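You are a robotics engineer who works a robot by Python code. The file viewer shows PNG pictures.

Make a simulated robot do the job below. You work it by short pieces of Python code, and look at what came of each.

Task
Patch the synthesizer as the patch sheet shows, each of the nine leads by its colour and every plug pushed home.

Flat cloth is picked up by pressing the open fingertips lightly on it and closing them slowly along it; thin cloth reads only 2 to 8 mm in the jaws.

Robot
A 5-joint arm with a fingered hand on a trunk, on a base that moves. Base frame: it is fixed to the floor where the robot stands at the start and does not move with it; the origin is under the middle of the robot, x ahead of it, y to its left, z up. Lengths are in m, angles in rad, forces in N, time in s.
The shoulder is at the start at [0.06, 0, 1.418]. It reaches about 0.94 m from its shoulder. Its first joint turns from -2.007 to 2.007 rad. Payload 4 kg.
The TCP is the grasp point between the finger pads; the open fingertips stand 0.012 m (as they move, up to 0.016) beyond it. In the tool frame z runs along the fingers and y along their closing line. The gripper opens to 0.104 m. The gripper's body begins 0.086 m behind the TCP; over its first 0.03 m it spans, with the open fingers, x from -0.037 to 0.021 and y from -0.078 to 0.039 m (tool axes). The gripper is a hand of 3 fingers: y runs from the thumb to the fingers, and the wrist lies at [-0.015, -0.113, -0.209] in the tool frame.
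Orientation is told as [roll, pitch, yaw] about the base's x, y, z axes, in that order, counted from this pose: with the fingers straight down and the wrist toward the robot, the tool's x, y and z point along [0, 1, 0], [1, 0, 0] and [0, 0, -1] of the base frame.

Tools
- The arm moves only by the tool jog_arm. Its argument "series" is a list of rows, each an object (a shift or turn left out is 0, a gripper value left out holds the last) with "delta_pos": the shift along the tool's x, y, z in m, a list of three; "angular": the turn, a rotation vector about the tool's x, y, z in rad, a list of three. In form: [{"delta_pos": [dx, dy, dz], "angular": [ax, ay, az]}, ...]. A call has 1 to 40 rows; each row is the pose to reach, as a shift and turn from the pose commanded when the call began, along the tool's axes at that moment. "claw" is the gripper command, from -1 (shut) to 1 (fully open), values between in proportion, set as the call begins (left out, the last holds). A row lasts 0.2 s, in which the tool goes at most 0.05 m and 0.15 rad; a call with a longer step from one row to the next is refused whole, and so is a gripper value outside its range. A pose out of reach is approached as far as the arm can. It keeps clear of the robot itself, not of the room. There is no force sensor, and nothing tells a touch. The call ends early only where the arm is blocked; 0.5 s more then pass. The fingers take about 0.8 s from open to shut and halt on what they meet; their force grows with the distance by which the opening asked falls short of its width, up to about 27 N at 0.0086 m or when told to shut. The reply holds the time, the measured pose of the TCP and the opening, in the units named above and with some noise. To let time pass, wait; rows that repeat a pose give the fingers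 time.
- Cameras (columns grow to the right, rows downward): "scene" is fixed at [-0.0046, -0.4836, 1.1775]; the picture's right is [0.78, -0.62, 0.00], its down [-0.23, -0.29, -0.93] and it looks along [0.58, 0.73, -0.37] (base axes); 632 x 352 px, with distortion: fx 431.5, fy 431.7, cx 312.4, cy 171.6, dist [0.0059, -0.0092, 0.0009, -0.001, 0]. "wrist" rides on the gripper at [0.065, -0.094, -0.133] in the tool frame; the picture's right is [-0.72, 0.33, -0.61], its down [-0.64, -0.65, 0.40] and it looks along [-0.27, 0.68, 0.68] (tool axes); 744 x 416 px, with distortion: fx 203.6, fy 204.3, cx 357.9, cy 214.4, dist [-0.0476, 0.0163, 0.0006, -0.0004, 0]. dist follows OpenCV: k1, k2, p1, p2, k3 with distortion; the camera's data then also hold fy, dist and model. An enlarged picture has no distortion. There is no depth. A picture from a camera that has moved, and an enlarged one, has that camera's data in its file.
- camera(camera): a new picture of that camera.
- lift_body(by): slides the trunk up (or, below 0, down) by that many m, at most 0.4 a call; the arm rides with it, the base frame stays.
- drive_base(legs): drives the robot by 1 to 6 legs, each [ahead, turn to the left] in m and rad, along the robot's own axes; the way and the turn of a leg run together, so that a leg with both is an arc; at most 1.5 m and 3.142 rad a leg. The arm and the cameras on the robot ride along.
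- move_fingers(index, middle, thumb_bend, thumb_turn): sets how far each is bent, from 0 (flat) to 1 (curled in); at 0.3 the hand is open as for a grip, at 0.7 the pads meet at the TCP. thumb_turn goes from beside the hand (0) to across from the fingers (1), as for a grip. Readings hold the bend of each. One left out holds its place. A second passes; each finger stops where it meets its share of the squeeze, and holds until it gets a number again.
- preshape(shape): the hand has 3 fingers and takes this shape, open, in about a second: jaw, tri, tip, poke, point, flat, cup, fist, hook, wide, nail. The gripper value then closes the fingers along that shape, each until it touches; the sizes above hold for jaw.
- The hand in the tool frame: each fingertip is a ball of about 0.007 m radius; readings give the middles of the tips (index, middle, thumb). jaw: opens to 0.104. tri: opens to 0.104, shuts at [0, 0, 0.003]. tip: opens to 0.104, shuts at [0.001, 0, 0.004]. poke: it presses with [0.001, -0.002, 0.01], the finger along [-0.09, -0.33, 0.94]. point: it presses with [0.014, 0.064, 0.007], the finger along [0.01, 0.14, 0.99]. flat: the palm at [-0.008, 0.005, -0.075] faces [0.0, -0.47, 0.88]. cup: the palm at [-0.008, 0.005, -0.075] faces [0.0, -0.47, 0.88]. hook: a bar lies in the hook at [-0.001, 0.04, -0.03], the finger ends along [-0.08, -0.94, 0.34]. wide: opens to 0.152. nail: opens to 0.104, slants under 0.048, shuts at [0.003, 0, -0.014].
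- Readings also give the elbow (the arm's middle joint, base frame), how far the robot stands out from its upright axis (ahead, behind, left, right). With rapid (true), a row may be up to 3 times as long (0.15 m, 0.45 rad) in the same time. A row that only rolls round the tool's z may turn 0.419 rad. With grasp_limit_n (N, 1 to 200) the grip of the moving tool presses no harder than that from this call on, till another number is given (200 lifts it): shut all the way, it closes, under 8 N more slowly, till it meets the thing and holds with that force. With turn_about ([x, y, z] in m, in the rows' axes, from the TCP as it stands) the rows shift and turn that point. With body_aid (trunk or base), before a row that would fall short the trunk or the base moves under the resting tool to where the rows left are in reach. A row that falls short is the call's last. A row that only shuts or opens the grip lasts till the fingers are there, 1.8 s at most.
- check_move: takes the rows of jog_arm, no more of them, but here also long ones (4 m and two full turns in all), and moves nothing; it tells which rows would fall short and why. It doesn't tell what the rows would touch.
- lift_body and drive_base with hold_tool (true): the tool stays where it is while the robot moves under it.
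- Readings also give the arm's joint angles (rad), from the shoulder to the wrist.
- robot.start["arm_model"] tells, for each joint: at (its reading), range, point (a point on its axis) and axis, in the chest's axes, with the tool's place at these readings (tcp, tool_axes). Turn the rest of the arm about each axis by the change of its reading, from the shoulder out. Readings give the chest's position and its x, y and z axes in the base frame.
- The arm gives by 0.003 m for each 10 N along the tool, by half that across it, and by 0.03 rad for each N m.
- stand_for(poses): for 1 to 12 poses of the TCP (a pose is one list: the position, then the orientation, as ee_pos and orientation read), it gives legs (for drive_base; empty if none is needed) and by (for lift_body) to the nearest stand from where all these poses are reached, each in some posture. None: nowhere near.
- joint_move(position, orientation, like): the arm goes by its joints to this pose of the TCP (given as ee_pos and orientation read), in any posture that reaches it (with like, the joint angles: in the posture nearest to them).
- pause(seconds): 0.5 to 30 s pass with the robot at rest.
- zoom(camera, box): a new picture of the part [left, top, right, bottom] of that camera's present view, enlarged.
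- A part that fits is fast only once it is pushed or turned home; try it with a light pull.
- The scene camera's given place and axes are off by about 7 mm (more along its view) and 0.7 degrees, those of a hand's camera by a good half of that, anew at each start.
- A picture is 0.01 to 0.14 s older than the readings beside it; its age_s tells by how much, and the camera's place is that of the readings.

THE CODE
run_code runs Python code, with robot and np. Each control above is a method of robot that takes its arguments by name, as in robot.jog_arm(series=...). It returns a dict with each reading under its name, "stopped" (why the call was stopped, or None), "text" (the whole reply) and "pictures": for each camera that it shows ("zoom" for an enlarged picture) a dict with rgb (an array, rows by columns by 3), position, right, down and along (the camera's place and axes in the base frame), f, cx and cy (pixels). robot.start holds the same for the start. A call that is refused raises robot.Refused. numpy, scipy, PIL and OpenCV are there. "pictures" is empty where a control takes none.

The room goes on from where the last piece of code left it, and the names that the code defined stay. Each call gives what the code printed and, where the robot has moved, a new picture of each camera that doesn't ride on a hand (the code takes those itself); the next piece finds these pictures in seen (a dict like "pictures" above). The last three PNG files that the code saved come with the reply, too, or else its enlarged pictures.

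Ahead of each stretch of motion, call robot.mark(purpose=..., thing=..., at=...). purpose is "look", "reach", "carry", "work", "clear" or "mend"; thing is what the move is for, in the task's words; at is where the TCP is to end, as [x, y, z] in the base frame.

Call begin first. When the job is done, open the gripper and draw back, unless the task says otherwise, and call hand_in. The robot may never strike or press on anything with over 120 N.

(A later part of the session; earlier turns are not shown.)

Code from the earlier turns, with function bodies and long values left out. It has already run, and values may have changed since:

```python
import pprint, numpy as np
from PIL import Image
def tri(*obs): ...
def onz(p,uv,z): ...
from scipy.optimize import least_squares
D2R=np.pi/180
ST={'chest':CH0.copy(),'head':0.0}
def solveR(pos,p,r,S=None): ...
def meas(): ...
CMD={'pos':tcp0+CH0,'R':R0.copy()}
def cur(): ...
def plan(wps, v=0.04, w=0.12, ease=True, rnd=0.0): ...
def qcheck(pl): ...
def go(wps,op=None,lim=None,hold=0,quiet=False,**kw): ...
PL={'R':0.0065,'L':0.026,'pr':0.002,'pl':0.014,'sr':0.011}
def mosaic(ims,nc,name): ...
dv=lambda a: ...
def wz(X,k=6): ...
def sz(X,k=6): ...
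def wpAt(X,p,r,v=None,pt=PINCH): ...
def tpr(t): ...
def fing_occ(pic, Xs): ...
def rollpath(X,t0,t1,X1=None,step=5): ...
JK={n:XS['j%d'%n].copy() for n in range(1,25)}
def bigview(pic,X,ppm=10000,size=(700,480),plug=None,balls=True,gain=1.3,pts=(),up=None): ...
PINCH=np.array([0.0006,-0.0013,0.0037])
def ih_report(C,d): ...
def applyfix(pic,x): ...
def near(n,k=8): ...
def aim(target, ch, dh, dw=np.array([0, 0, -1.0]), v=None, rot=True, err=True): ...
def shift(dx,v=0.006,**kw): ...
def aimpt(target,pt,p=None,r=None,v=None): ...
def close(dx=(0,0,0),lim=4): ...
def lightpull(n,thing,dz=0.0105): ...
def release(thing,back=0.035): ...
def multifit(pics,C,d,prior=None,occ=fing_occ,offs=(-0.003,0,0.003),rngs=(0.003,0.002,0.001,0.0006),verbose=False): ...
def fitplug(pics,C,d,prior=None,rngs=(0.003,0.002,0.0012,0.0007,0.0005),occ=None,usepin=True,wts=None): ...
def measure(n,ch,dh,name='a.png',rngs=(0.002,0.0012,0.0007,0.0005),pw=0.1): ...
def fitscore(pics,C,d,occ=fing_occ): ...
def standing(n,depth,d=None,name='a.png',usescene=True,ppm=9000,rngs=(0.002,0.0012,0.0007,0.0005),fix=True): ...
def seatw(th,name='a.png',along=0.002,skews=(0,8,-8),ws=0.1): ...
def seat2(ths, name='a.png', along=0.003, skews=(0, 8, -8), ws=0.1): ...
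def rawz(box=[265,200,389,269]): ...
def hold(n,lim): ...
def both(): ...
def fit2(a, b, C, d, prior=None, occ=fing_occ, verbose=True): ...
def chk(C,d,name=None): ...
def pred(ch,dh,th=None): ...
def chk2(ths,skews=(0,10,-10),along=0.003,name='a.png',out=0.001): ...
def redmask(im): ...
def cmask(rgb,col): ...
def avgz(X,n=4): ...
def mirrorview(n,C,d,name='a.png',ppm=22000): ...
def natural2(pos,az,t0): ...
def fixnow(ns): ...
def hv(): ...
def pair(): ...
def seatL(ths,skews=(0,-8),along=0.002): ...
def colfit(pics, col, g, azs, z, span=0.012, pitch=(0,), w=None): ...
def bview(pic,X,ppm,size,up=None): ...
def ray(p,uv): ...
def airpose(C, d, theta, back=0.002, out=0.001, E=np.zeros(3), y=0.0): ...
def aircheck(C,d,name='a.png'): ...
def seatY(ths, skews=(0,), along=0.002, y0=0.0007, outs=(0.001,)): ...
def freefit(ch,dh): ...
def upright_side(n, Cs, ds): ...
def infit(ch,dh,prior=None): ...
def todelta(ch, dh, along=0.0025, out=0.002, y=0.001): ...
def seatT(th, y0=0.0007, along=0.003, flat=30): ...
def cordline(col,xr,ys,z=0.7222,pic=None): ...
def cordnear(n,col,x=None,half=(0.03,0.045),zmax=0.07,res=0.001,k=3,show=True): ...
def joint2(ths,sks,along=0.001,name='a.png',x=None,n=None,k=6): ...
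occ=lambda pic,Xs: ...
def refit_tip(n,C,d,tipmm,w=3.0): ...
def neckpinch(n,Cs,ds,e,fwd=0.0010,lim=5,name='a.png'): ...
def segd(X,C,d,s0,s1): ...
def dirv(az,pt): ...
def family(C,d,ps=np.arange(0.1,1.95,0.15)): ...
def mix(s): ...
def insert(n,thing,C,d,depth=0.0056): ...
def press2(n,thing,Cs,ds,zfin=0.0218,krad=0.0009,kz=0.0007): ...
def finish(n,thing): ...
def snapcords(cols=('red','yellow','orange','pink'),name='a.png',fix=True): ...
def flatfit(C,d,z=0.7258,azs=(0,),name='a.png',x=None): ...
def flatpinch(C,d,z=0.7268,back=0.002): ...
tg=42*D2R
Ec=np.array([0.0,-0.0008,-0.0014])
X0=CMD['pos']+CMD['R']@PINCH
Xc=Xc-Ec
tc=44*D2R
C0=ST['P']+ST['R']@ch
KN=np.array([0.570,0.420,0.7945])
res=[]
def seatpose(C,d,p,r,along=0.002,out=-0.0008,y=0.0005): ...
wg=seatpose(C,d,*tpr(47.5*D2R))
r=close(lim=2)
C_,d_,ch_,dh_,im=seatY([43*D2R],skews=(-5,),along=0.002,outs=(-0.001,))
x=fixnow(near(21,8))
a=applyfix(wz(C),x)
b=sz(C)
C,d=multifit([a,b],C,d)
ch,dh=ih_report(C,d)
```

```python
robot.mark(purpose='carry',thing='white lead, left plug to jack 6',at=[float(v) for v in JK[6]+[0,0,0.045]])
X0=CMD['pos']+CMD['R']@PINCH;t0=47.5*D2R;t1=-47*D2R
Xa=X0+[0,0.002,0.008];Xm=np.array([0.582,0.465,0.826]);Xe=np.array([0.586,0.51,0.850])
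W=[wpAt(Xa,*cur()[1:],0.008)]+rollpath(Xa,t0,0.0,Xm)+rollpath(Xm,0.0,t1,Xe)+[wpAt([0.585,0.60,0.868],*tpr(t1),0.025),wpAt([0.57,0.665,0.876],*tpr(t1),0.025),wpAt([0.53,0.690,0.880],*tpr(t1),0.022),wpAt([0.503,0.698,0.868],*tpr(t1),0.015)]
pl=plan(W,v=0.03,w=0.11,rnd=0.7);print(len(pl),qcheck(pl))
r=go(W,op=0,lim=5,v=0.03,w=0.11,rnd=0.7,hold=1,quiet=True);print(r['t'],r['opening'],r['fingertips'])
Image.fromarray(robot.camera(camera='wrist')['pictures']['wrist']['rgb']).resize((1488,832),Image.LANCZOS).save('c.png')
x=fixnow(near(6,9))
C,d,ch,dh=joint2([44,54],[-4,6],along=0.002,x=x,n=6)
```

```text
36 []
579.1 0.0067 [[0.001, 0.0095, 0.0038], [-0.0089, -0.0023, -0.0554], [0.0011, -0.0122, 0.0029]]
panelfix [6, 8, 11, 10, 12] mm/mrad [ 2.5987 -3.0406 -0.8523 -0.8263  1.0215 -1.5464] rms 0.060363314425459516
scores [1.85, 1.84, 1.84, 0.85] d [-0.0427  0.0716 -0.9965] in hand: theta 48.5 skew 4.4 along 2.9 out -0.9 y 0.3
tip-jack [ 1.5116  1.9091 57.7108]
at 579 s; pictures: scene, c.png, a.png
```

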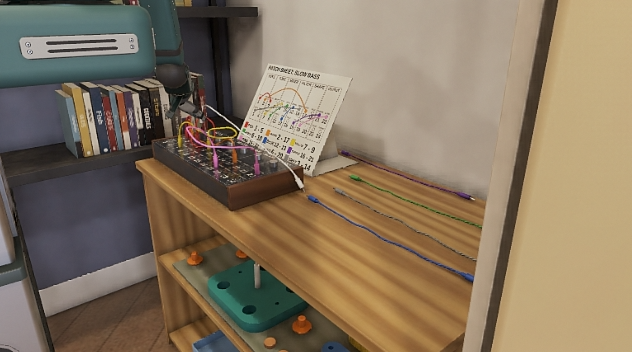

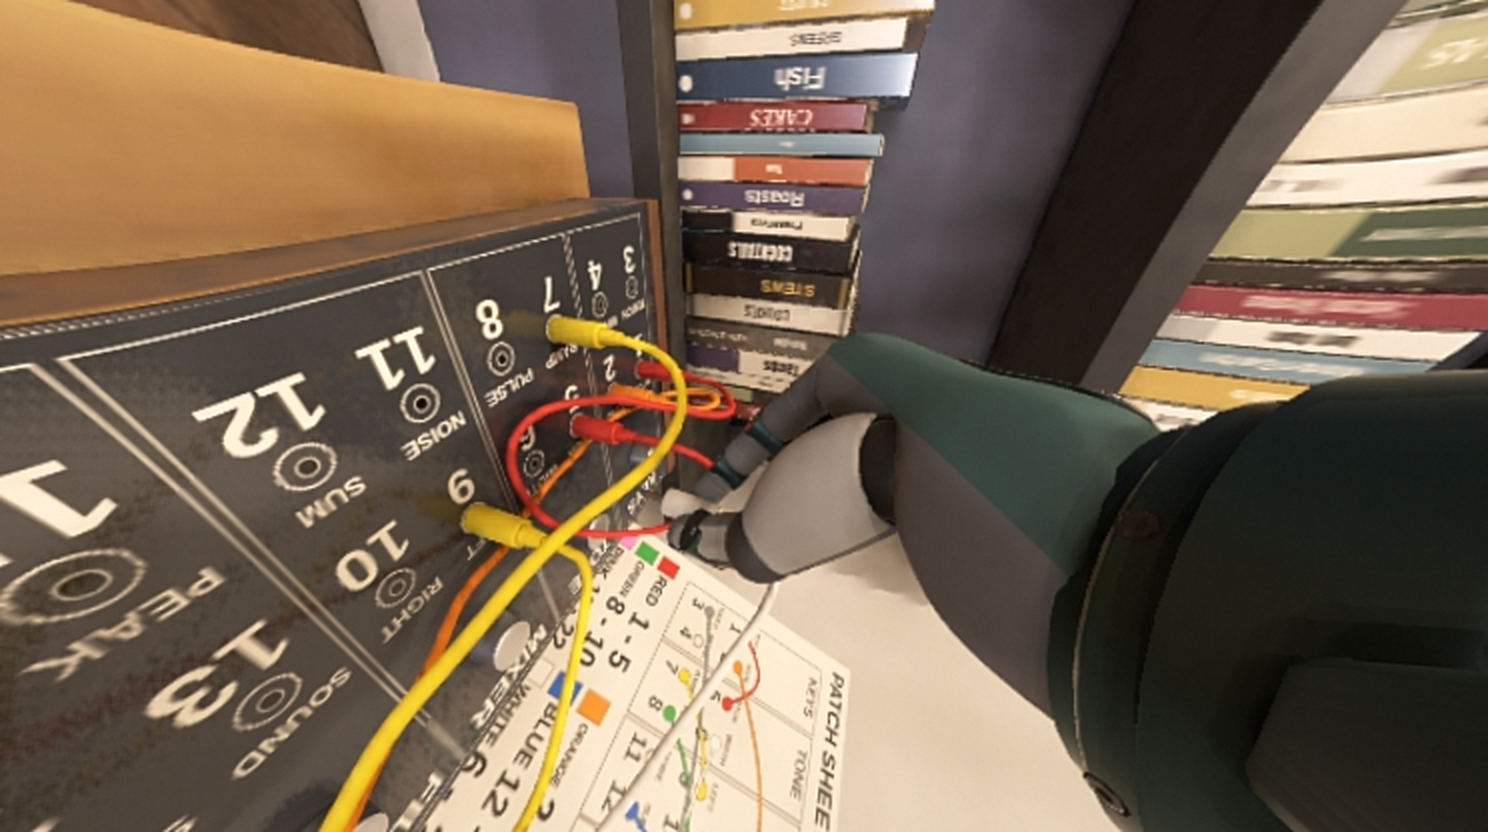

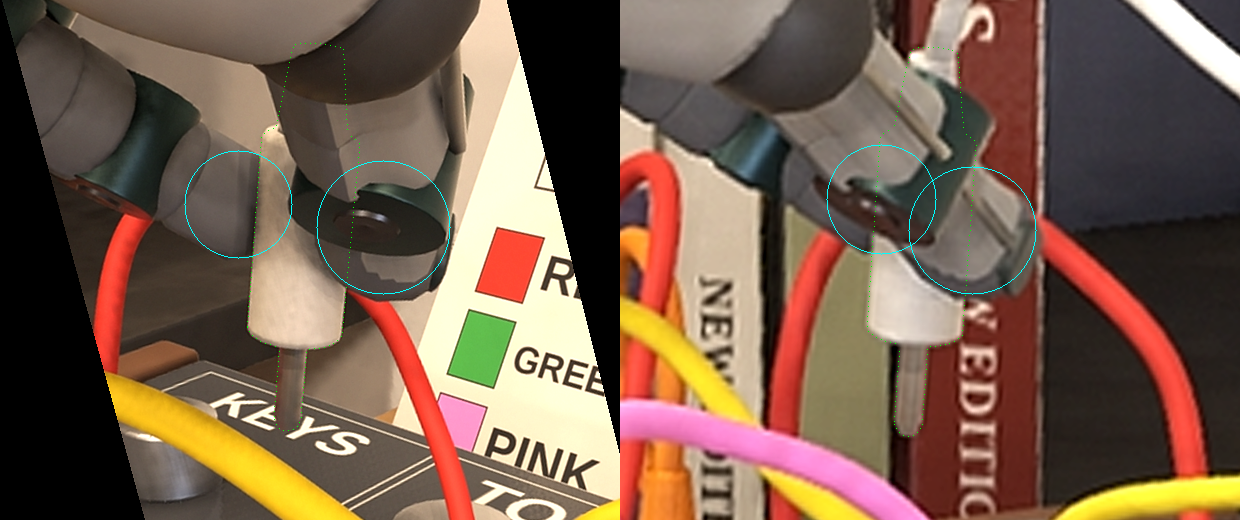

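```python
r=go([aim(JK[6]+[-0.002,0.001,0.025],ch,dh,v=0.014),aim(JK[6]+[-0.001,0,0.010],ch,dh,v=0.01),aim(JK[6]+[0,0,0.0035],ch,dh,v=0.006)],w=0.08,hold=1,quiet=True);print(r['t'],r['opening'],r['fingertips'])
C,d,ch,dh=measure(6,ch,dh)
```

```text
580.7 0.007 [[0.001, 0.0095, 0.0038], [-0.0089, -0.0023, -0.0554], [0.0006, -0.0115, 0.004]]
panelfix [6, 8, 11, 12, 4, 13, 3, 15] mm/mrad [ 1.745  -0.2939 -1.1256 -1.154   1.0303  0.1662] rms 0.050789886096241646
cands [(1.63, [-2.1, -1.2, 4.1]), (1.63, [-2.1, -1.2, 4.1]), (1.63, [-2.1, -1.2, 4.1]), (0.94, [-7.6, -0.6, 4.9]), (0.92, [-7.6, -0.5, 4.9])]
tip-jack mm [-2.1056 -1.2203  4.1125] d [-0.003  -0.0825 -0.9966] score 0.89 0.74 true-cmd [ 0.2377 -0.8982 -0.7762]
in hand: theta 49.5 skew -0.3 along 2.4 out -0.4 y 0.4
at 581 s; pictures: scene, a.png
```

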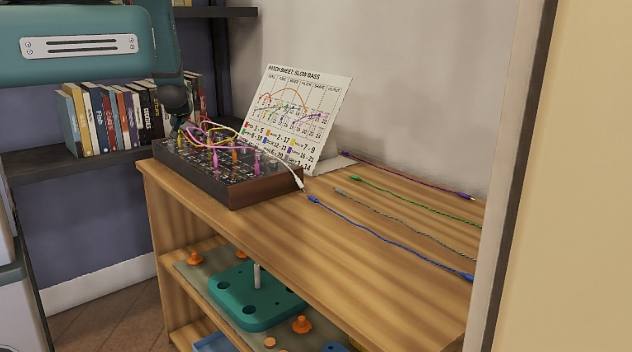

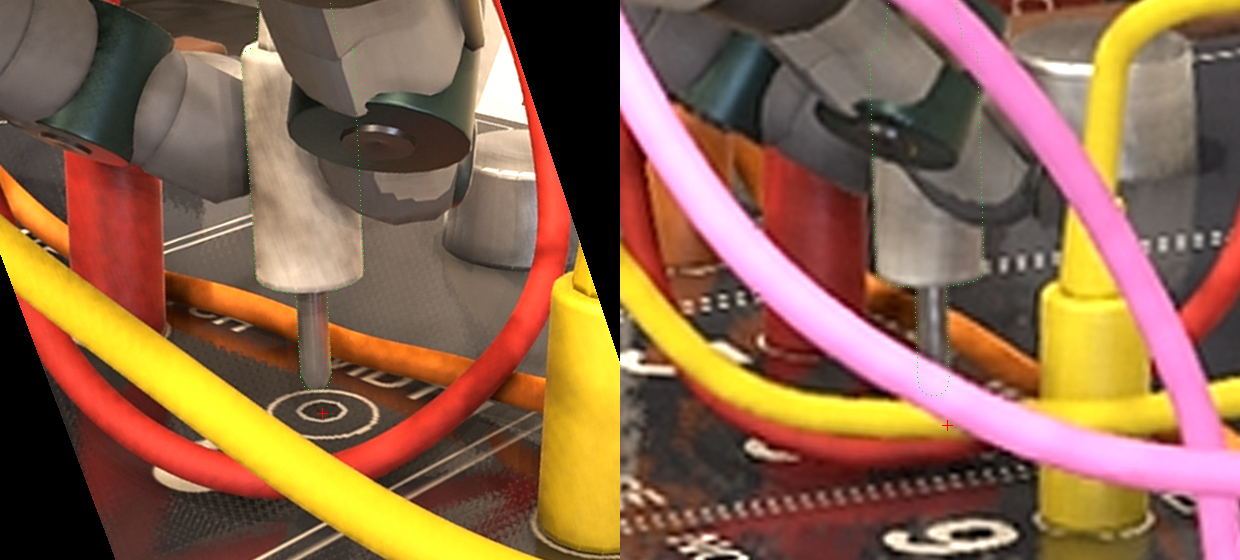

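```python
dw=d*0.3+np.array([0,0,-0.7]);dw/=np.linalg.norm(dw)
r=go([aim(JK[6]+[0,0,0.0023],ch,dh,dw=dw,v=0.004)],w=0.05,hold=1,quiet=True);print(r['t'],r['opening'],r['fingertips'])
C,d,ch,dh=measure(6,ch,dh)
```

```text
582.2 0.007 [[0.001, 0.0095, 0.0038], [-0.0089, -0.0023, -0.0554], [0.0006, -0.0115, 0.004]]
panelfix [8, 11, 12, 4, 13, 3] mm/mrad [ 1.766  -1.9893  0.4126 -0.7125  1.3031 -1.2866] rms 0.04147151608848848
cands [(1.58, [0.8, -1.0, 2.5]), (1.58, [0.8, -1.0, 2.5]), (1.57, [0.9, -0.9, 2.5]), (1.57, [0.9, -0.9, 2.5]), (1.56, [1.1, -0.7, 2.6])]
tip-jack mm [ 0.7961 -1.0264  2.4936] d [-0.0072 -0.0507 -0.9987] score 0.84 0.73 true-cmd [ 1.2192 -1.1862 -0.5994]
in hand: theta 50.4 skew -1.4 along 2.5 out -0.4 y 0.4
at 582 s; pictures: scene, a.png
```

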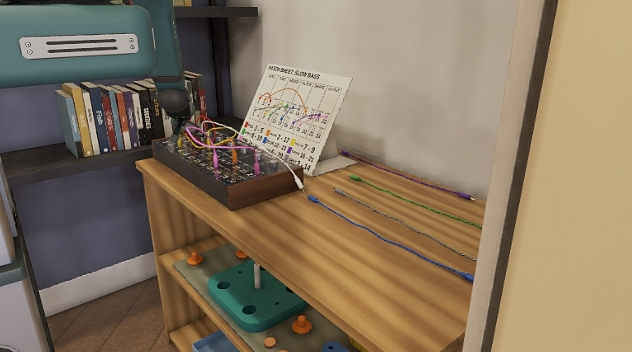

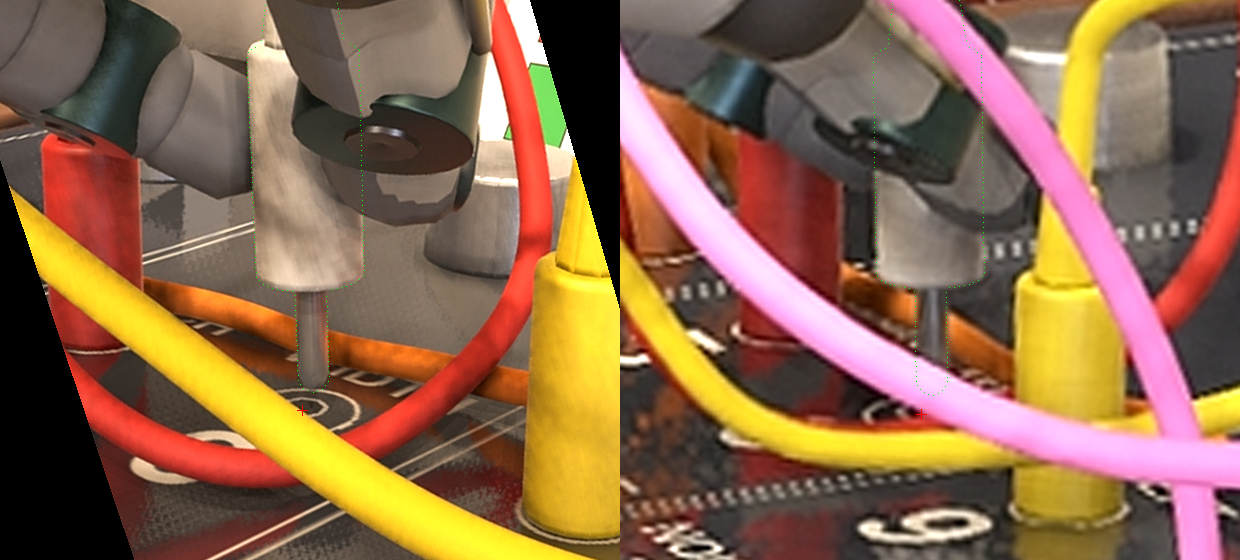

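```python
Cs,ds,e=insert(6,'white lead, left plug',C,d)
```

```text
t 583.3 stopped None open 0.0069 bend [0.67, 0.99, 0.67, 1.0] chest [0.0436, 0.1538, 1.2802]
 cmd [0.4985 0.6986 0.8066] meas [0.499  0.6998 0.808 ] err mm [0.4463 1.2151 1.3909] rot mrad [ 0.2425  4.1521 -0.324 ] ee-meas [-1.0806  1.1191 -0.1511]
 tips [[0.001, 0.0095, 0.0038], [-0.0089, -0.0023, -0.0554], [-0.0013, -0.0123, 0.0028]]
panelfix [8, 11, 12, 4, 3] mm/mrad [ 1.595  -1.5482 -0.5253  0.4006 -0.2516  0.4944] rms 0.02152158601852562
cands [(1.48, [-0.031, -0.068]), (1.48, [-0.032, -0.068]), (1.48, [-0.032, -0.068]), (1.48, [-0.027, -0.064]), (1.48, [-0.031, -0.067]), (1.48, [-0.032, -0.068]), (1.48, [-0.032, -0.068])]
gap mm 10.2 lean [-0.031  -0.0681 -0.9972] C-jack [ 0.7728  1.8735 22.8267]
in hand: theta 52.0 skew -2.2 along 1.7 out -0.7 y 0.2
panelfix [8, 11, 10, 12, 4, 13, 3] mm/mrad [ 1.2166 -2.1424  0.1762 -0.847   2.4466 -1.4723] rms 0.04883863979730848
cands [(1.74, [-0.003, 0.073]), (1.74, [-0.004, 0.073]), (1.74, [-0.004, 0.073]), (1.74, [-0.004, 0.073]), (1.74, [-0.004, 0.072]), (1.11, [0.193, 0.223]), (1.1, [0.193, 0.223])]
gap mm 10.5 lean [-0.0034  0.0729 -0.9973] C-jack [ 0.3016 -1.7624 23.1721]
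neck err: fwd -1.8 side -4.9 up 1.1
at 586 s; pictures: scene, b.png, a.png
```

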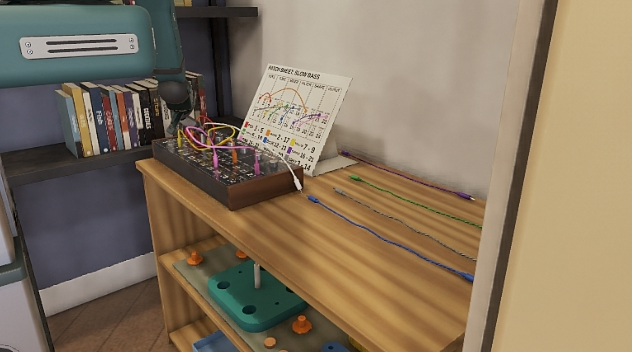

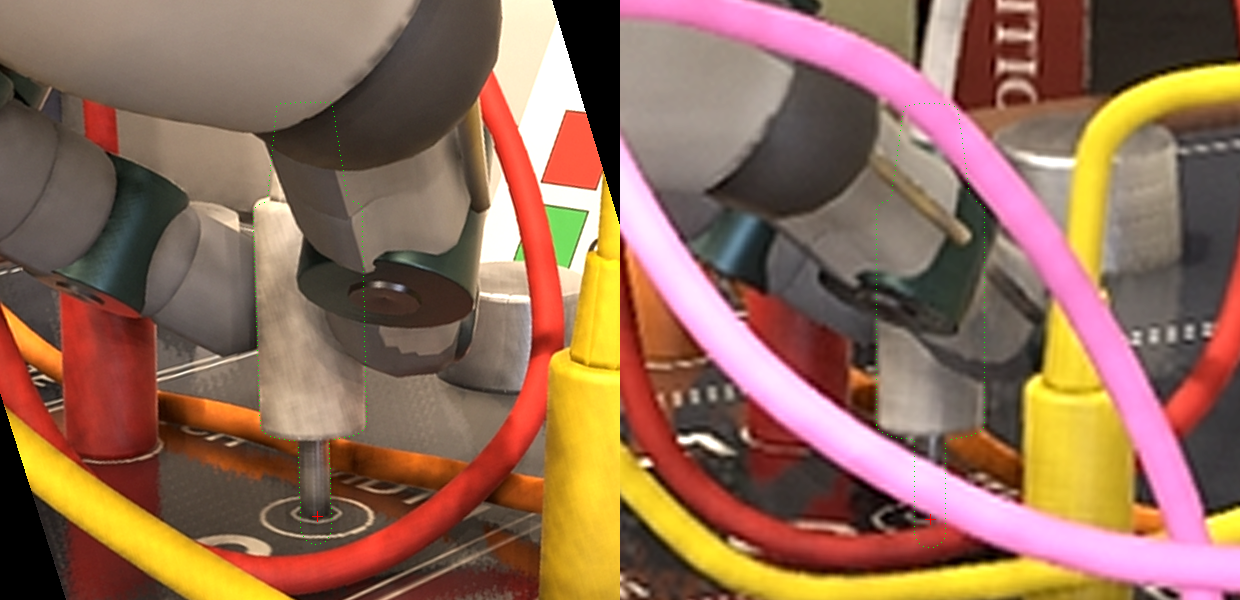

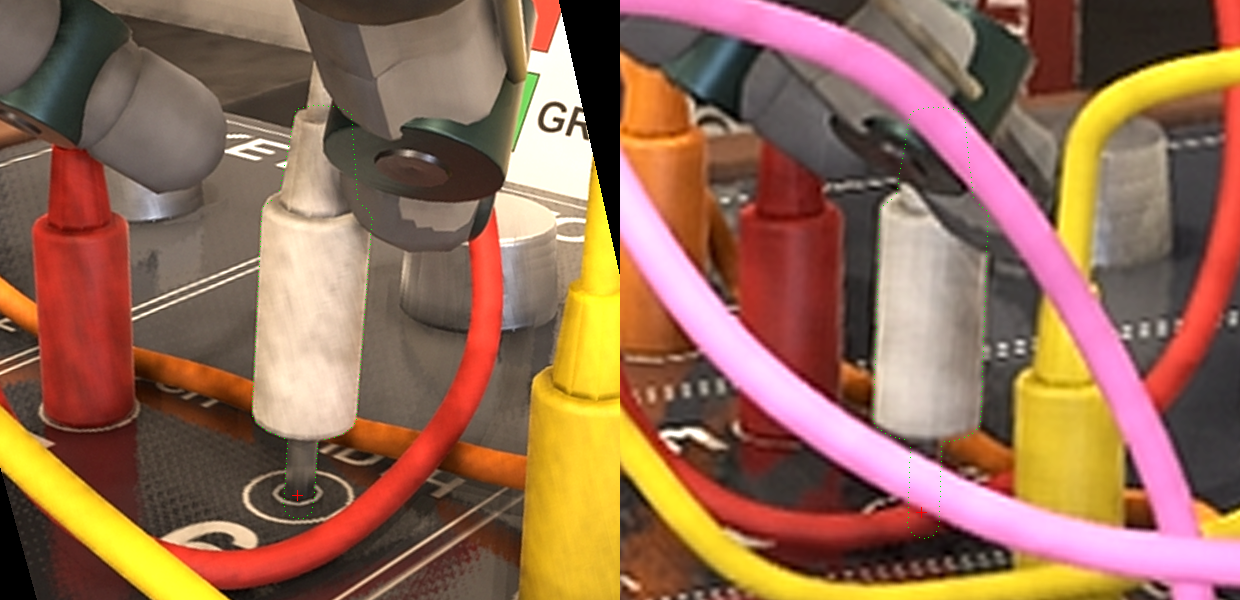

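```python
Cs,ds,e=neckpinch(6,Cs,ds,e,fwd=0.0005)
```

```text
neck pinch 17.5 [[0.0007, 0.0073, 0.0052], [-0.0093, -0.0033, -0.0531], [0.0003, -0.0102, 0.0026]]
panelfix [8, 11, 10, 12, 4, 13] mm/mrad [ 2.2367 -1.8258 -1.5079 -1.8333  1.5856 -1.7624] rms 0.05249485312054247
cands [(1.79, [0.009, 0.093]), (1.79, [0.008, 0.093]), (1.79, [0.008, 0.093]), (1.79, [0.009, 0.093]), (1.79, [0.008, 0.093]), (1.15, [0.2, 0.238]), (1.15, [0.199, 0.238])]
gap mm 10.5 lean [ 0.0085  0.0929 -0.9956] C-jack [-0.1021 -2.3012 23.1333]
neck err: fwd -0.4 side -1.3 up -0.1
at 589 s; pictures: scene, a.png
```

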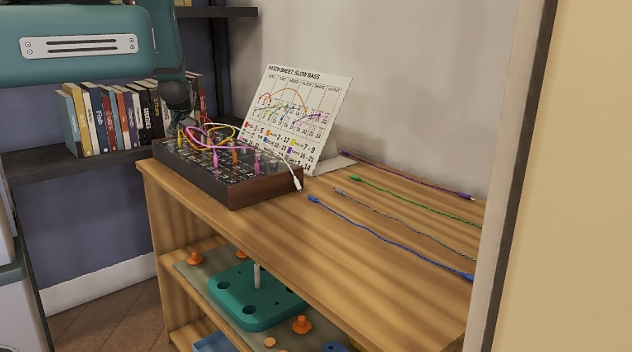

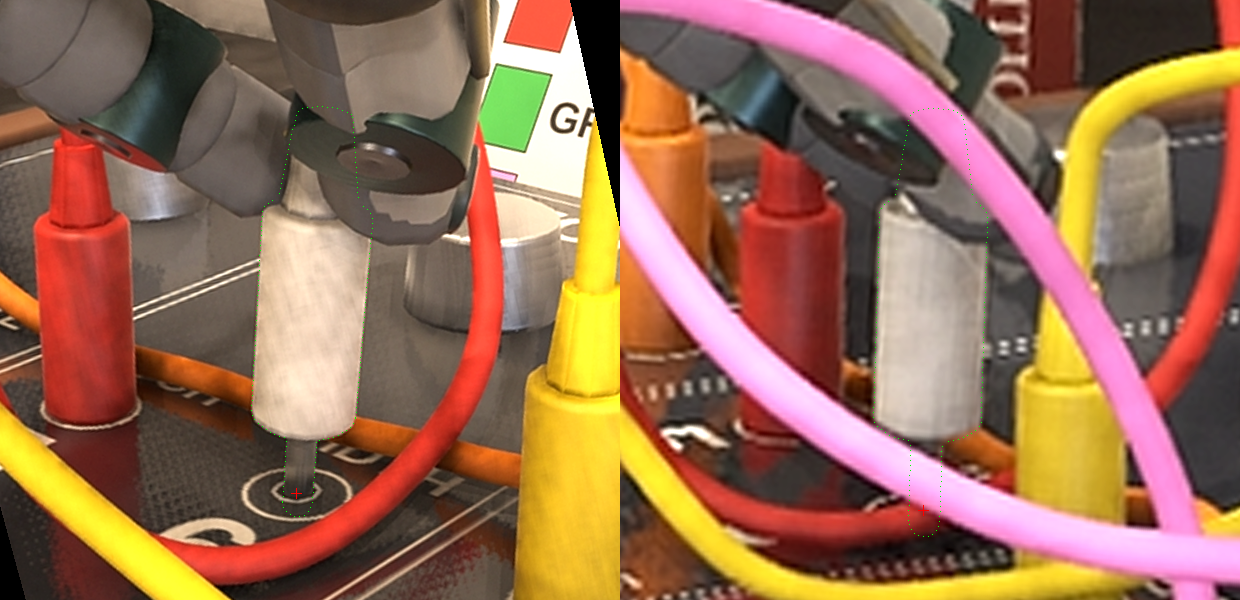

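```python
press2(6,'white lead, left plug',Cs+ST['R'][:,1]*0.0009,ds)
```

```text
None [[0.0017, 0.0052, 0.0046], [-0.0087, -0.0031, -0.0565], [-0.0015, -0.0107, 0.004]]
pinch-jack [ 0.0798  1.7894 29.7394] true-cmd [1.7706 0.9084 7.1044] chest tilt 0.0011 0.0009
deflection 7.9 pinch height 29.7
at 591 s; pictures: scene, a.png
```

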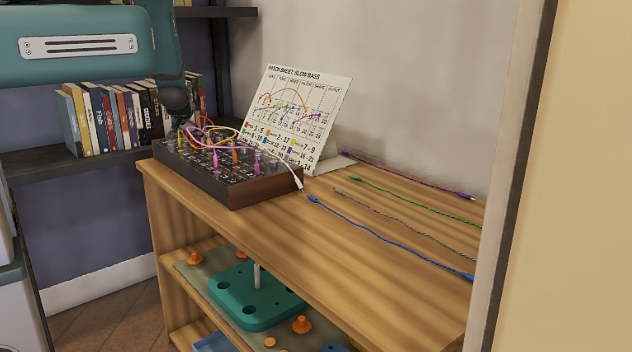

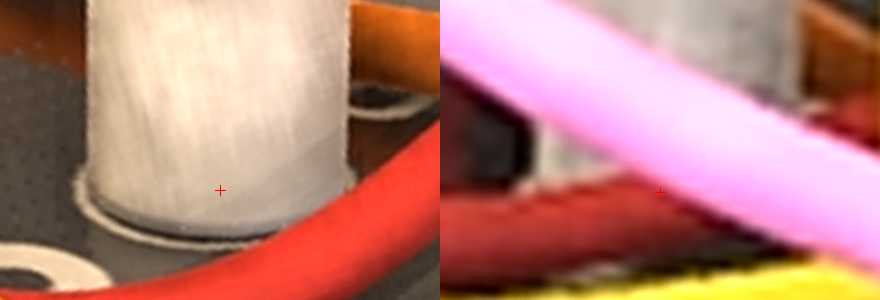

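```python
Cs,ds=standing(6,0.0135,ppm=12000,name='b.png')
gap=((Cs+ds*PL['L']/2)[2]-JK[6][2])*1e3
if gap<0.5:
    ims=lightpull(6,'white lead, left plug in jack 6',dz=ST['defl']+0.004);mosaic(ims,2,'a.png')
    Cs,ds=standing(6,0.0135,ppm=12000,name='b.png')
```

```text
panelfix [11, 12, 15] mm/mrad [ 1.7789 -3.1486 -1.8035 -0.8006 -0.5481  1.3074] rms 0.018664700522878747
cands [(1.74, [-0.041, -0.025]), (1.74, [-0.04, -0.025]), (1.73, [-0.041, -0.025]), (1.73, [-0.04, -0.025]), (1.73, [-0.04, -0.024]), (1.73, [-0.04, -0.024]), (1.73, [-0.039, -0.023])]
gap mm -0.7 lean [-0.0411 -0.0253 -0.9988] C-jack [ 0.8072  0.7478 11.9774]
pinch-jack [-0.784   0.2003 32.0958] true-cmd [ 0.9365 -0.6348 -2.4642] chest tilt -0.0001 -0.0007
panelfix [11, 12, 13] mm/mrad [ 2.4919 -2.7465 -1.8586 -0.4699  0.2257 -1.6794] rms 0.06378935212380538
cands [(1.72, [-0.019, 0.041]), (1.71, [-0.019, 0.042]), (1.71, [-0.02, 0.04]), (1.71, [-0.02, 0.04]), (1.71, [-0.02, 0.04]), (1.71, [-0.017, 0.045]), (1.09, [0.208, 0.204])]
gap mm -0.2 lean [-0.019   0.0406 -0.999 ] C-jack [ 0.4537 -0.7868 12.5163]
at 592 s; pictures: scene, a.png, b.png
```

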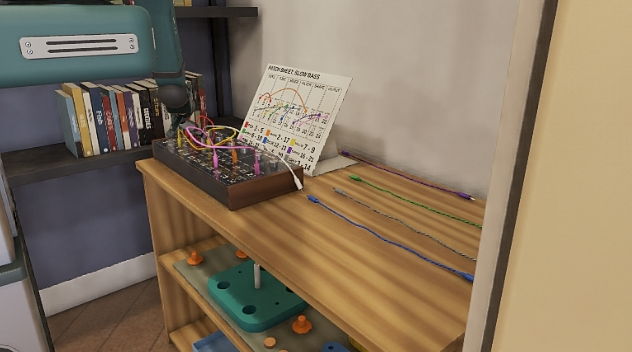

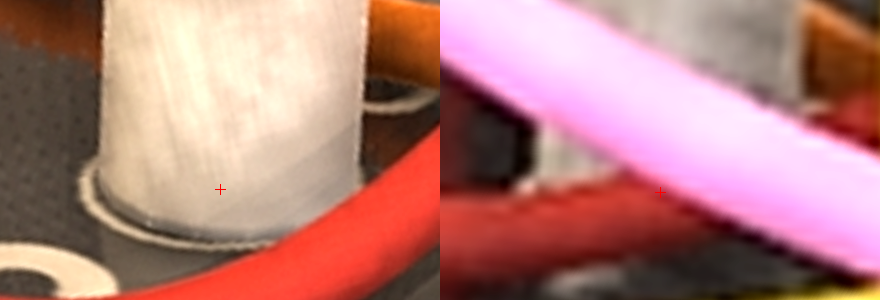

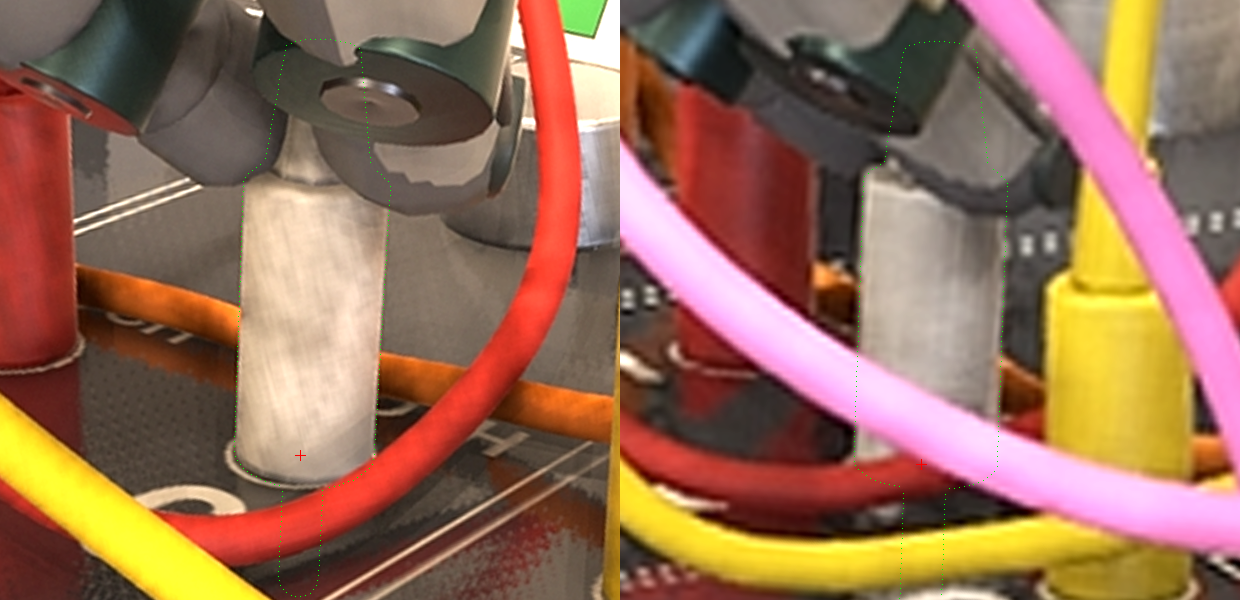

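```python
Xh=np.array([0.595,0.335,0.765]);b=sz(Xh);vb=bview(b,Xh,5000,(620,520),up=[0,0,1])
b2=sz(np.array([0.55,0.45,0.80]),3)
mosaic([np.clip(vb['rgb']*1.2,0,255).astype(np.uint8),b2['rgb']],2,'a.png')
```

```text
at 592 s; pictures: a.png
```

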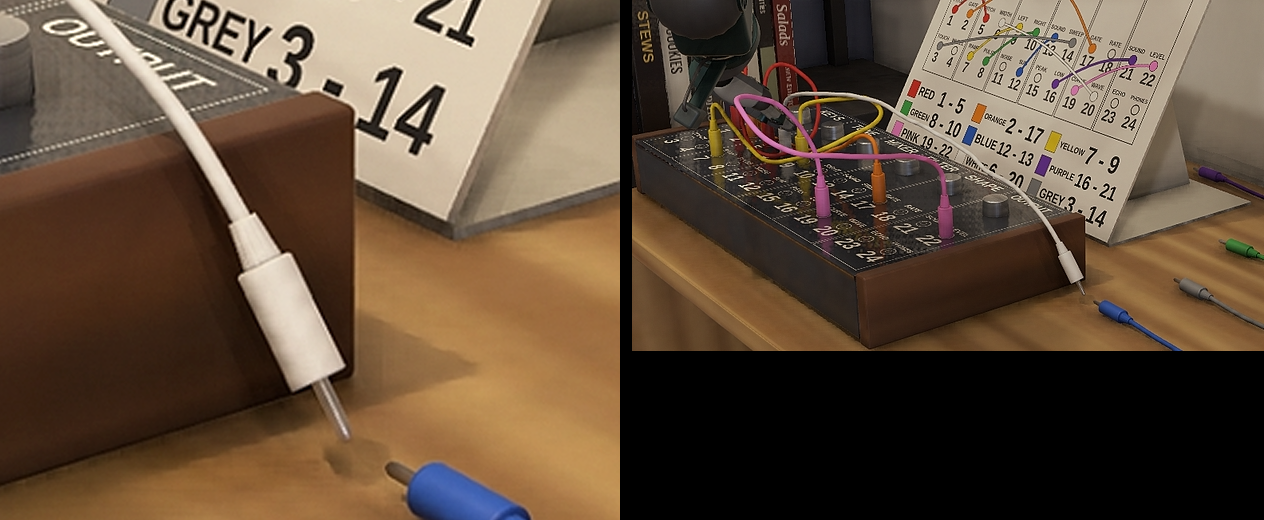

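```python
def onplane(v,uv,X0,nrm):
    o,dd=ray(v,uv);return o+dd*((X0-o)@nrm)/(dd@nrm)
Eg=onz(vb,(196,143),0.784);print(Eg);nrm=dv(2)
T=onplane(vb,(347,439),Eg,nrm);N=onplane(vb,(243,218),Eg,nrm);print(T,N,np.linalg.norm(T-N))
dF=(T-N)/np.linalg.norm(T-N);CF=N+dF*0.0237;print(CF,np.arcsin(dF[2])/D2R)
fam=family(CF,dF,ps=np.arange(0.4,1.7,0.15))
```

```text
[0.5859 0.3613 0.784 ]
[0.5876 0.3126 0.7358] [0.5864 0.346  0.7726] 0.049644542136019584
[0.587 0.33  0.755] -47.679068781741975
p 0.40 r 0.75 theta -80 y [ 0.9 -0.3  0.3] z [ 0.43  0.55 -0.72] 
p 0.55 r -2.13 theta 78 y [-0.01  0.74 -0.67] z [ 0.98 -0.12 -0.15] 
p 0.55 r 0.64 theta -72 y [ 0.95 -0.22  0.23] z [ 0.31  0.47 -0.83] 
p 0.70 r -2.05 theta 69 y [-0.09  0.74 -0.67] z [ 0.94 -0.16 -0.3 ] 
p 0.70 r 0.52 theta -64 y [ 0.98 -0.12  0.14] z [ 0.18  0.37 -0.91] 
p 0.85 r -1.99 theta 61 y [-0.16  0.73 -0.67] z [ 0.87 -0.21 -0.44] 
p 0.85 r 0.38 theta -57 y [ 1.   -0.01  0.04] z [ 0.04  0.25 -0.97] 
p 1.00 r -1.93 theta 53 y [-0.23  0.72 -0.66] z [ 0.79 -0.26 -0.56] 
p 1.00 r 0.22 theta -49 y [ 0.99  0.13 -0.09] z [-0.1   0.11 -0.99] 
p 1.15 r -1.88 theta 44 y [-0.29  0.7  -0.65] z [ 0.69 -0.32 -0.65] 
p 1.15 r 0.04 theta -42 y [ 0.93  0.28 -0.22] z [-0.22 -0.05 -0.97] 
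p 1.30 r -1.83 theta 36 y [-0.35  0.69 -0.64] z [ 0.57 -0.38 -0.73] 
p 1.30 r -0.18 theta -34 y [ 0.82  0.43 -0.37] z [-0.3  -0.22 -0.93] 
p 1.45 r -1.80 theta 28 y [-0.42  0.67 -0.62] z [ 0.45 -0.44 -0.78] 
p 1.45 r -0.42 theta -27 y [ 0.63  0.58 -0.51] z [-0.34 -0.39 -0.86] 
p 1.60 r -1.77 theta 21 y [-0.49  0.64 -0.6 ] z [ 0.33 -0.5  -0.8 ] 
p 1.60 r -0.70 theta -21 y [ 0.37  0.69 -0.62] z [-0.31 -0.54 -0.78]
at 592 s; pictures: none, as the robot has not moved
```

```python
def famsolve(C,d,theta,p0=1.2,r0=0.0):
    dh_=np.array([np.sin(theta),0,np.cos(theta)])
    s=least_squares(lambda v:solveR(C,v[0],v[1])[0]@dh_-d,[p0,r0]);return s.x
pg,rg=famsolve(CF,dF,-39*D2R);print(pg,rg)
wg=wpAt(CF-0.002*dF,pg,rg);Rg=solveR(*wg)[0]
pre=(wg[0]-Rg[:,2]*0.035+[0,-0.006,0],pg,rg,0.025)
r=release('white lead, left plug in jack 6',0.03)
robot.mark(purpose='reach',thing='white lead, right plug',at=[float(v) for v in wg[0]])
P_,p_,r_=cur()
W=[(P_+[-0.01,0,0.08],p_,r_,0.04),(np.array([0.50,0.60,0.945]),0.8,-0.7,0.045),(np.array([0.555,0.44,0.92]),1.05,-0.3,0.045),(pre[0]+[0,0.005,0.06],pg,rg,0.045),pre]
r=go(W,w=0.13,rnd=1.0,op=0.018,hold=1,quiet=True)
P,R=meas();ST['P'],ST['R']=P,R
a=wz(CF,6);b=sz(CF)
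C,d,Cs_,ds_=fit2(a,b,CF,dF);C,d,Cs_,ds_=fit2(a,b,C,d)
mosaic([bigview(p,C,7000,(620,520),plug=(c_,d_),up=[0,0,1]) for p,c_,d_ in zip((a,b),Cs_,ds_)],2,'a.png')
```

```text
1.2025588295639018 -0.03495759667184611
view score 0.35 [0.5899 0.332  0.7553] az -96.8 pitch -34.1
view score 0.93 [0.587  0.3304 0.7558] az -95.2 pitch -37.9
joined [0.5893 0.3323 0.7549] miss [0.8 0.8] az -95.9 pitch -36.3 tip [0.5871 0.3113 0.7394]
view score 0.39 [0.5912 0.3348 0.7549] az -102.0 pitch -24.7
view score 0.94 [0.5887 0.3326 0.7545] az -91.5 pitch -42.4
joined [0.5911 0.3348 0.7534] miss [0.7 0.7] az -97.3 pitch -34.2 tip [0.5883 0.3133 0.7387]
at 599 s; pictures: scene, a.png
```

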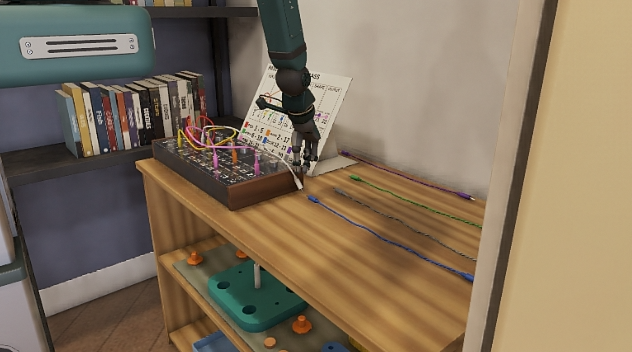

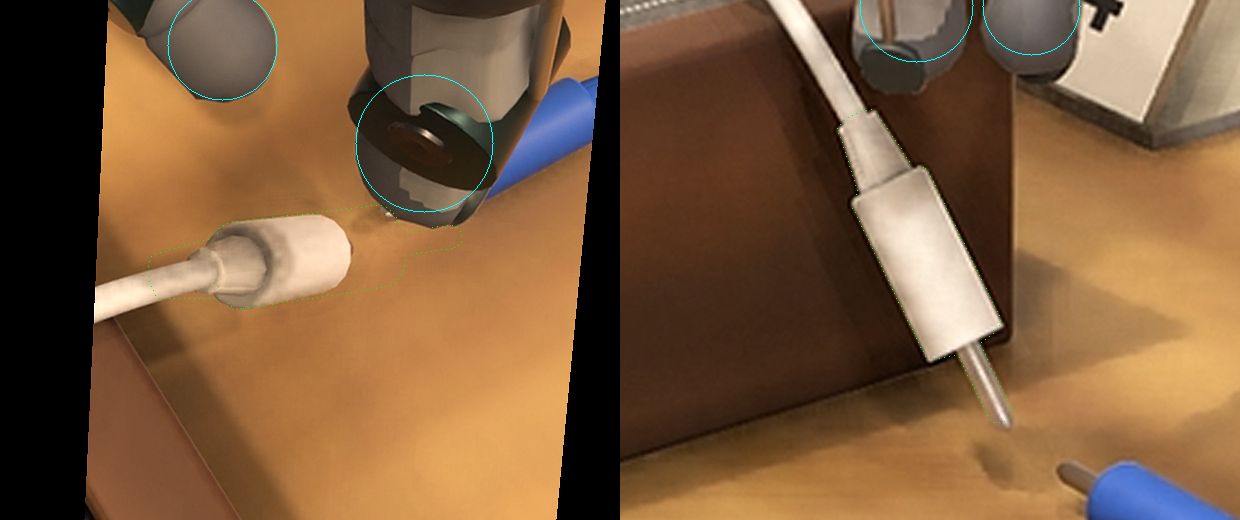

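```python
va=bview(a,C,7000,(620,520),up=[0,0,1]);vb=bview(b,C,7000,(620,520),up=[0,0,1])
T,e1=tri((va,(349,249)),(vb,(1008-620,427)));N,e2=tri((va,(206,268)),(vb,(857-620,118)));print(T,e1,N,e2,np.linalg.norm(T-N))
d0=(T-N)/np.linalg.norm(T-N);C0=N+d0*0.0237
C,d,Cs_,ds_=fit2(a,b,C0,d0)
mosaic([bigview(p,C,7000,(620,520),plug=(c_,d_),up=[0,0,1]) for p,c_,d_ in zip((a,b),Cs_,ds_)],2,'a.png')
```

```text
[0.5973 0.3238 0.7298] [np.float64(0.0003534208234308489), np.float64(0.0003534208234309755)] [0.5905 0.3508 0.7705] [np.float64(0.0006528232027642906), np.float64(0.0006528232027642162)] 0.049332027636679605
view score 0.94 [0.5942 0.338  0.7512] az -75.9 pitch -55.3
view score 0.95 [0.5931 0.3386 0.7514] az -90.3 pitch -43.6
joined [0.5935 0.3384 0.7516] miss [0.6 0.6] az -83.4 pitch -49.7 tip [0.5955 0.3216 0.7316]
at 599 s; pictures: a.png
```

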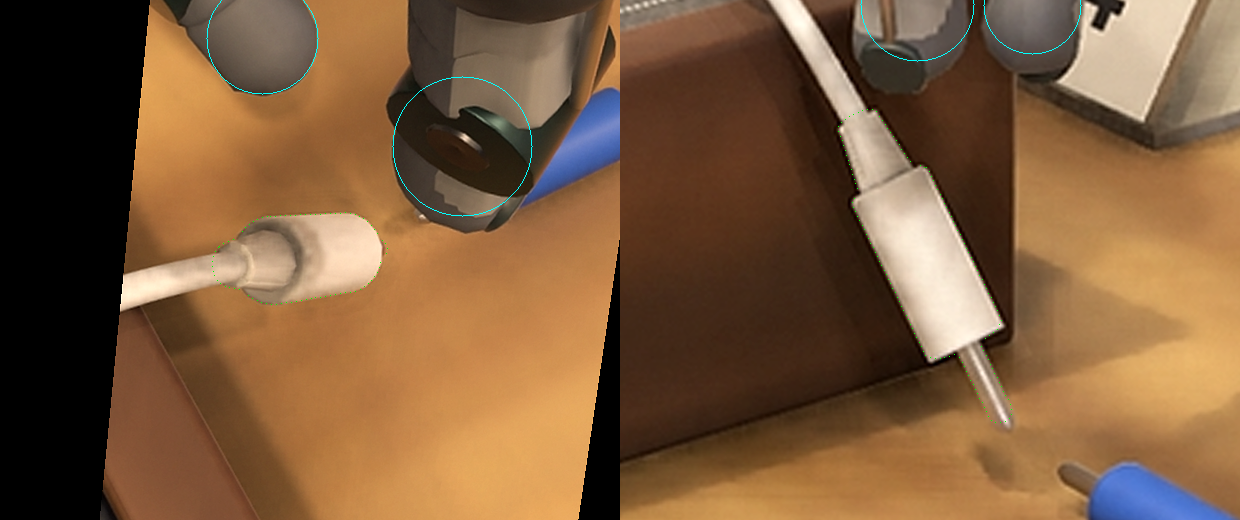

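```python
def handcaps(op=0.016):
    ti=np.array([0.0005,op-0.001,0.004]);tt=np.array([0,-op,0.003]);m=np.array([-0.0085,-0.0035,-0.049])
    return [(tt,tt+[0,-0.004,-0.018],0.0085),(tt+[-0.003,-0.005,-0.02],tt+[0.003,-0.005,-0.02],0.0095),(tt+[0,-0.005,-0.02],tt+[-0.002,-0.010,-0.05],0.0105),(tt+[-0.002,-0.011,-0.052],tt+[-0.004,-0.022,-0.09],0.0155),
          (ti,ti+[0,0.007,-0.014],0.0075),(ti+[0,0.008,-0.016],ti+[0.004,0.024,-0.035],0.0095),(ti+[0.004,0.024,-0.035],ti+[0.008,0.03,-0.075],0.011),(m,m+[0,0.008,0.016],0.009),(m+[0,0.008,0.016],m+[-0.003,0.036,0.01],0.011)]
def boxclear(P,R,lo=(0.405,0.361,0.72),hi=(0.627,0.85,0.784),op=0.016):
    out=[]
    for a_,b_,rad in handcaps(op):
        X=P+(a_+np.outer(np.linspace(0,1,8),b_-a_))@R.T;out.append(np.linalg.norm(X-np.clip(X,lo,hi),axis=1).min()-rad)
    return np.round(np.array(out)*1e3,1)
CF=np.array([0.5933,0.3391,0.7535]);dF=dirv(-76.5,-54.5)
for th in (-34,-39,-44):
    pg,rg=famsolve(CF,dF,th*D2R,1.0,0.1);wg=seatpose(CF,dF,pg,rg);Rg=solveR(*wg)[0];print(pg,rg,'y',Rg[:,1],'z',Rg[:,2],boxclear(wg[0],Rg))
```

```text
planned theta -34.0 skew 0.1
1.0197191863637294 -0.03765250265228774 y [ 0.9283  0.3596 -0.0949] z [-0.0813 -0.0527 -0.9953] [19.1 16.  17.8 23.7  5.3 -5.7 -6.6 17.8 10.2]
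planned theta -39.0 skew 0.1
0.9314981058458022 0.10259235042748813 y [ 0.9695  0.2449 -0.009 ] z [-0.0237  0.057  -0.9981] [17.4 15.9 17.8 24.6  9.4  1.7  0.6 22.6 18.7]
planned theta -44.0 skew 0.1
0.8431578841499355 0.22853295807992888 y [0.9881 0.1378 0.068 ] z [ 0.0457  0.1589 -0.9862] [15.8 15.8 17.7 25.4 11.9  9.2  8.3 26.8 24.8]
at 599 s; pictures: none, as the robot has not moved
```

```python
pg,rg=famsolve(CF,dF,-42*D2R,1.0,0.1);wg=seatpose(CF,dF,pg,rg);Rg=solveR(*wg)[0]
n_=np.cross(dF,Rg[:,1]);n_*=np.sign(n_@Rg[:,2])
r=go([(wg[0]-Rg[:,2]*0.010-n_*0.010,pg,rg,0.015),wg+(0.007,)],op=0.016,lim=4,w=0.1,rnd=0.5,hold=1,quiet=True);print(r['fingertips'])
P,R=meas();ST['P'],ST['R']=P,R
a=wz(CF,6);b=sz(CF)
C,d,Cs_,ds_=fit2(a,b,CF,dF);ch,dh=ih_report(C,d);ih_report(Cs_[0],ds_[0])
mosaic([bigview(p,C,9000,(620,520),plug=(c_,d_)) for p,c_,d_ in zip((a,b),Cs_,ds_)],2,'a.png')
```

```text
planned theta -42.0 skew 0.1
[[0.0006, 0.0155, 0.0033], [-0.0094, -0.0042, -0.047], [0.0001, -0.0165, 0.0033]]
view score 0.89 [0.5942 0.3401 0.7538] az -41.3 pitch -57.5
view score 0.95 [0.5929 0.3383 0.7514] az -82.4 pitch -50.9
joined [0.595  0.3399 0.7511] miss [1.1 1.1] az -71.2 pitch -56.9 tip [0.5996 0.3264 0.7291]
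in hand: theta -39.5 skew 2.9 along 2.4 out 1.1 y 3.0
in hand: theta -33.0 skew 17.6 along 0.4 out -0.1 y 2.3
at 600 s; pictures: scene, a.png
```

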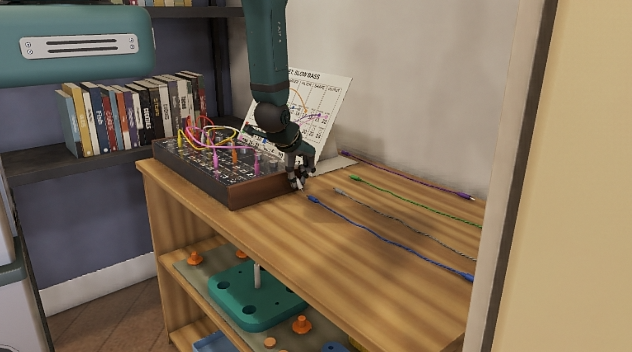

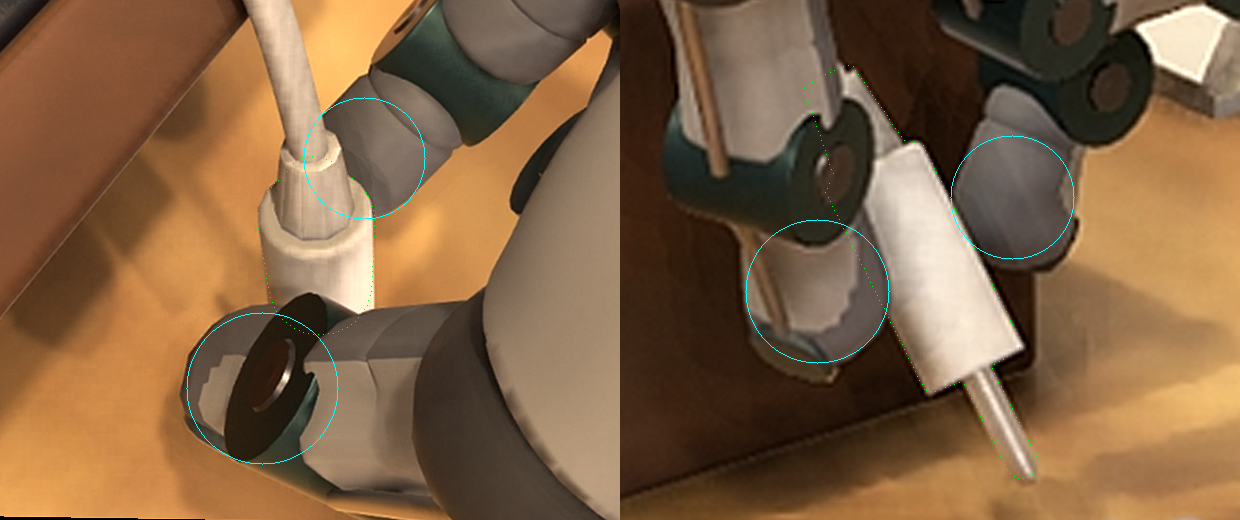

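```python
def fitfixed(a,b,C,d,bshift=np.zeros(3)):
    b=dict(b);b['position']=b['position']+bshift
    Cs=[]
    for pic in (a,b):
        C0=C.copy();u=(C-pic['position']);u/=np.linalg.norm(u)
        C1,d1=multifit([pic],C,d,prior=lambda c,dd:np.r_[(c-C0)@u*3e3,(dd-d)*150],occ=fing_occ);Cs.append(C1);print('score %.2f'%fitscore([pic],C1,d1),end=' ')
    A=np.zeros((3,3));B=np.zeros(3)
    for pic,C1,w_ in zip((a,b),Cs,(3,1)):
        u=C1-pic['position'];u/=np.linalg.norm(u);M=w_*(np.eye(3)-np.outer(u,u));A+=M;B+=M@C1
    X=np.linalg.solve(A,B);mosaic([bigview(p,X,9000,(620,520),plug=(c_,d)) for p,c_ in zip((a,b),Cs)],2,'a.png');return X
C=fitfixed(a,b,CF,dF,np.array([0,0,0.0013]));ch,dh=ih_report(C,dF)
```

```text
score 0.84 score 0.93 in hand: theta -42.2 skew 0.2 along 1.7 out -1.2 y 0.3
at 600 s; pictures: a.png
```

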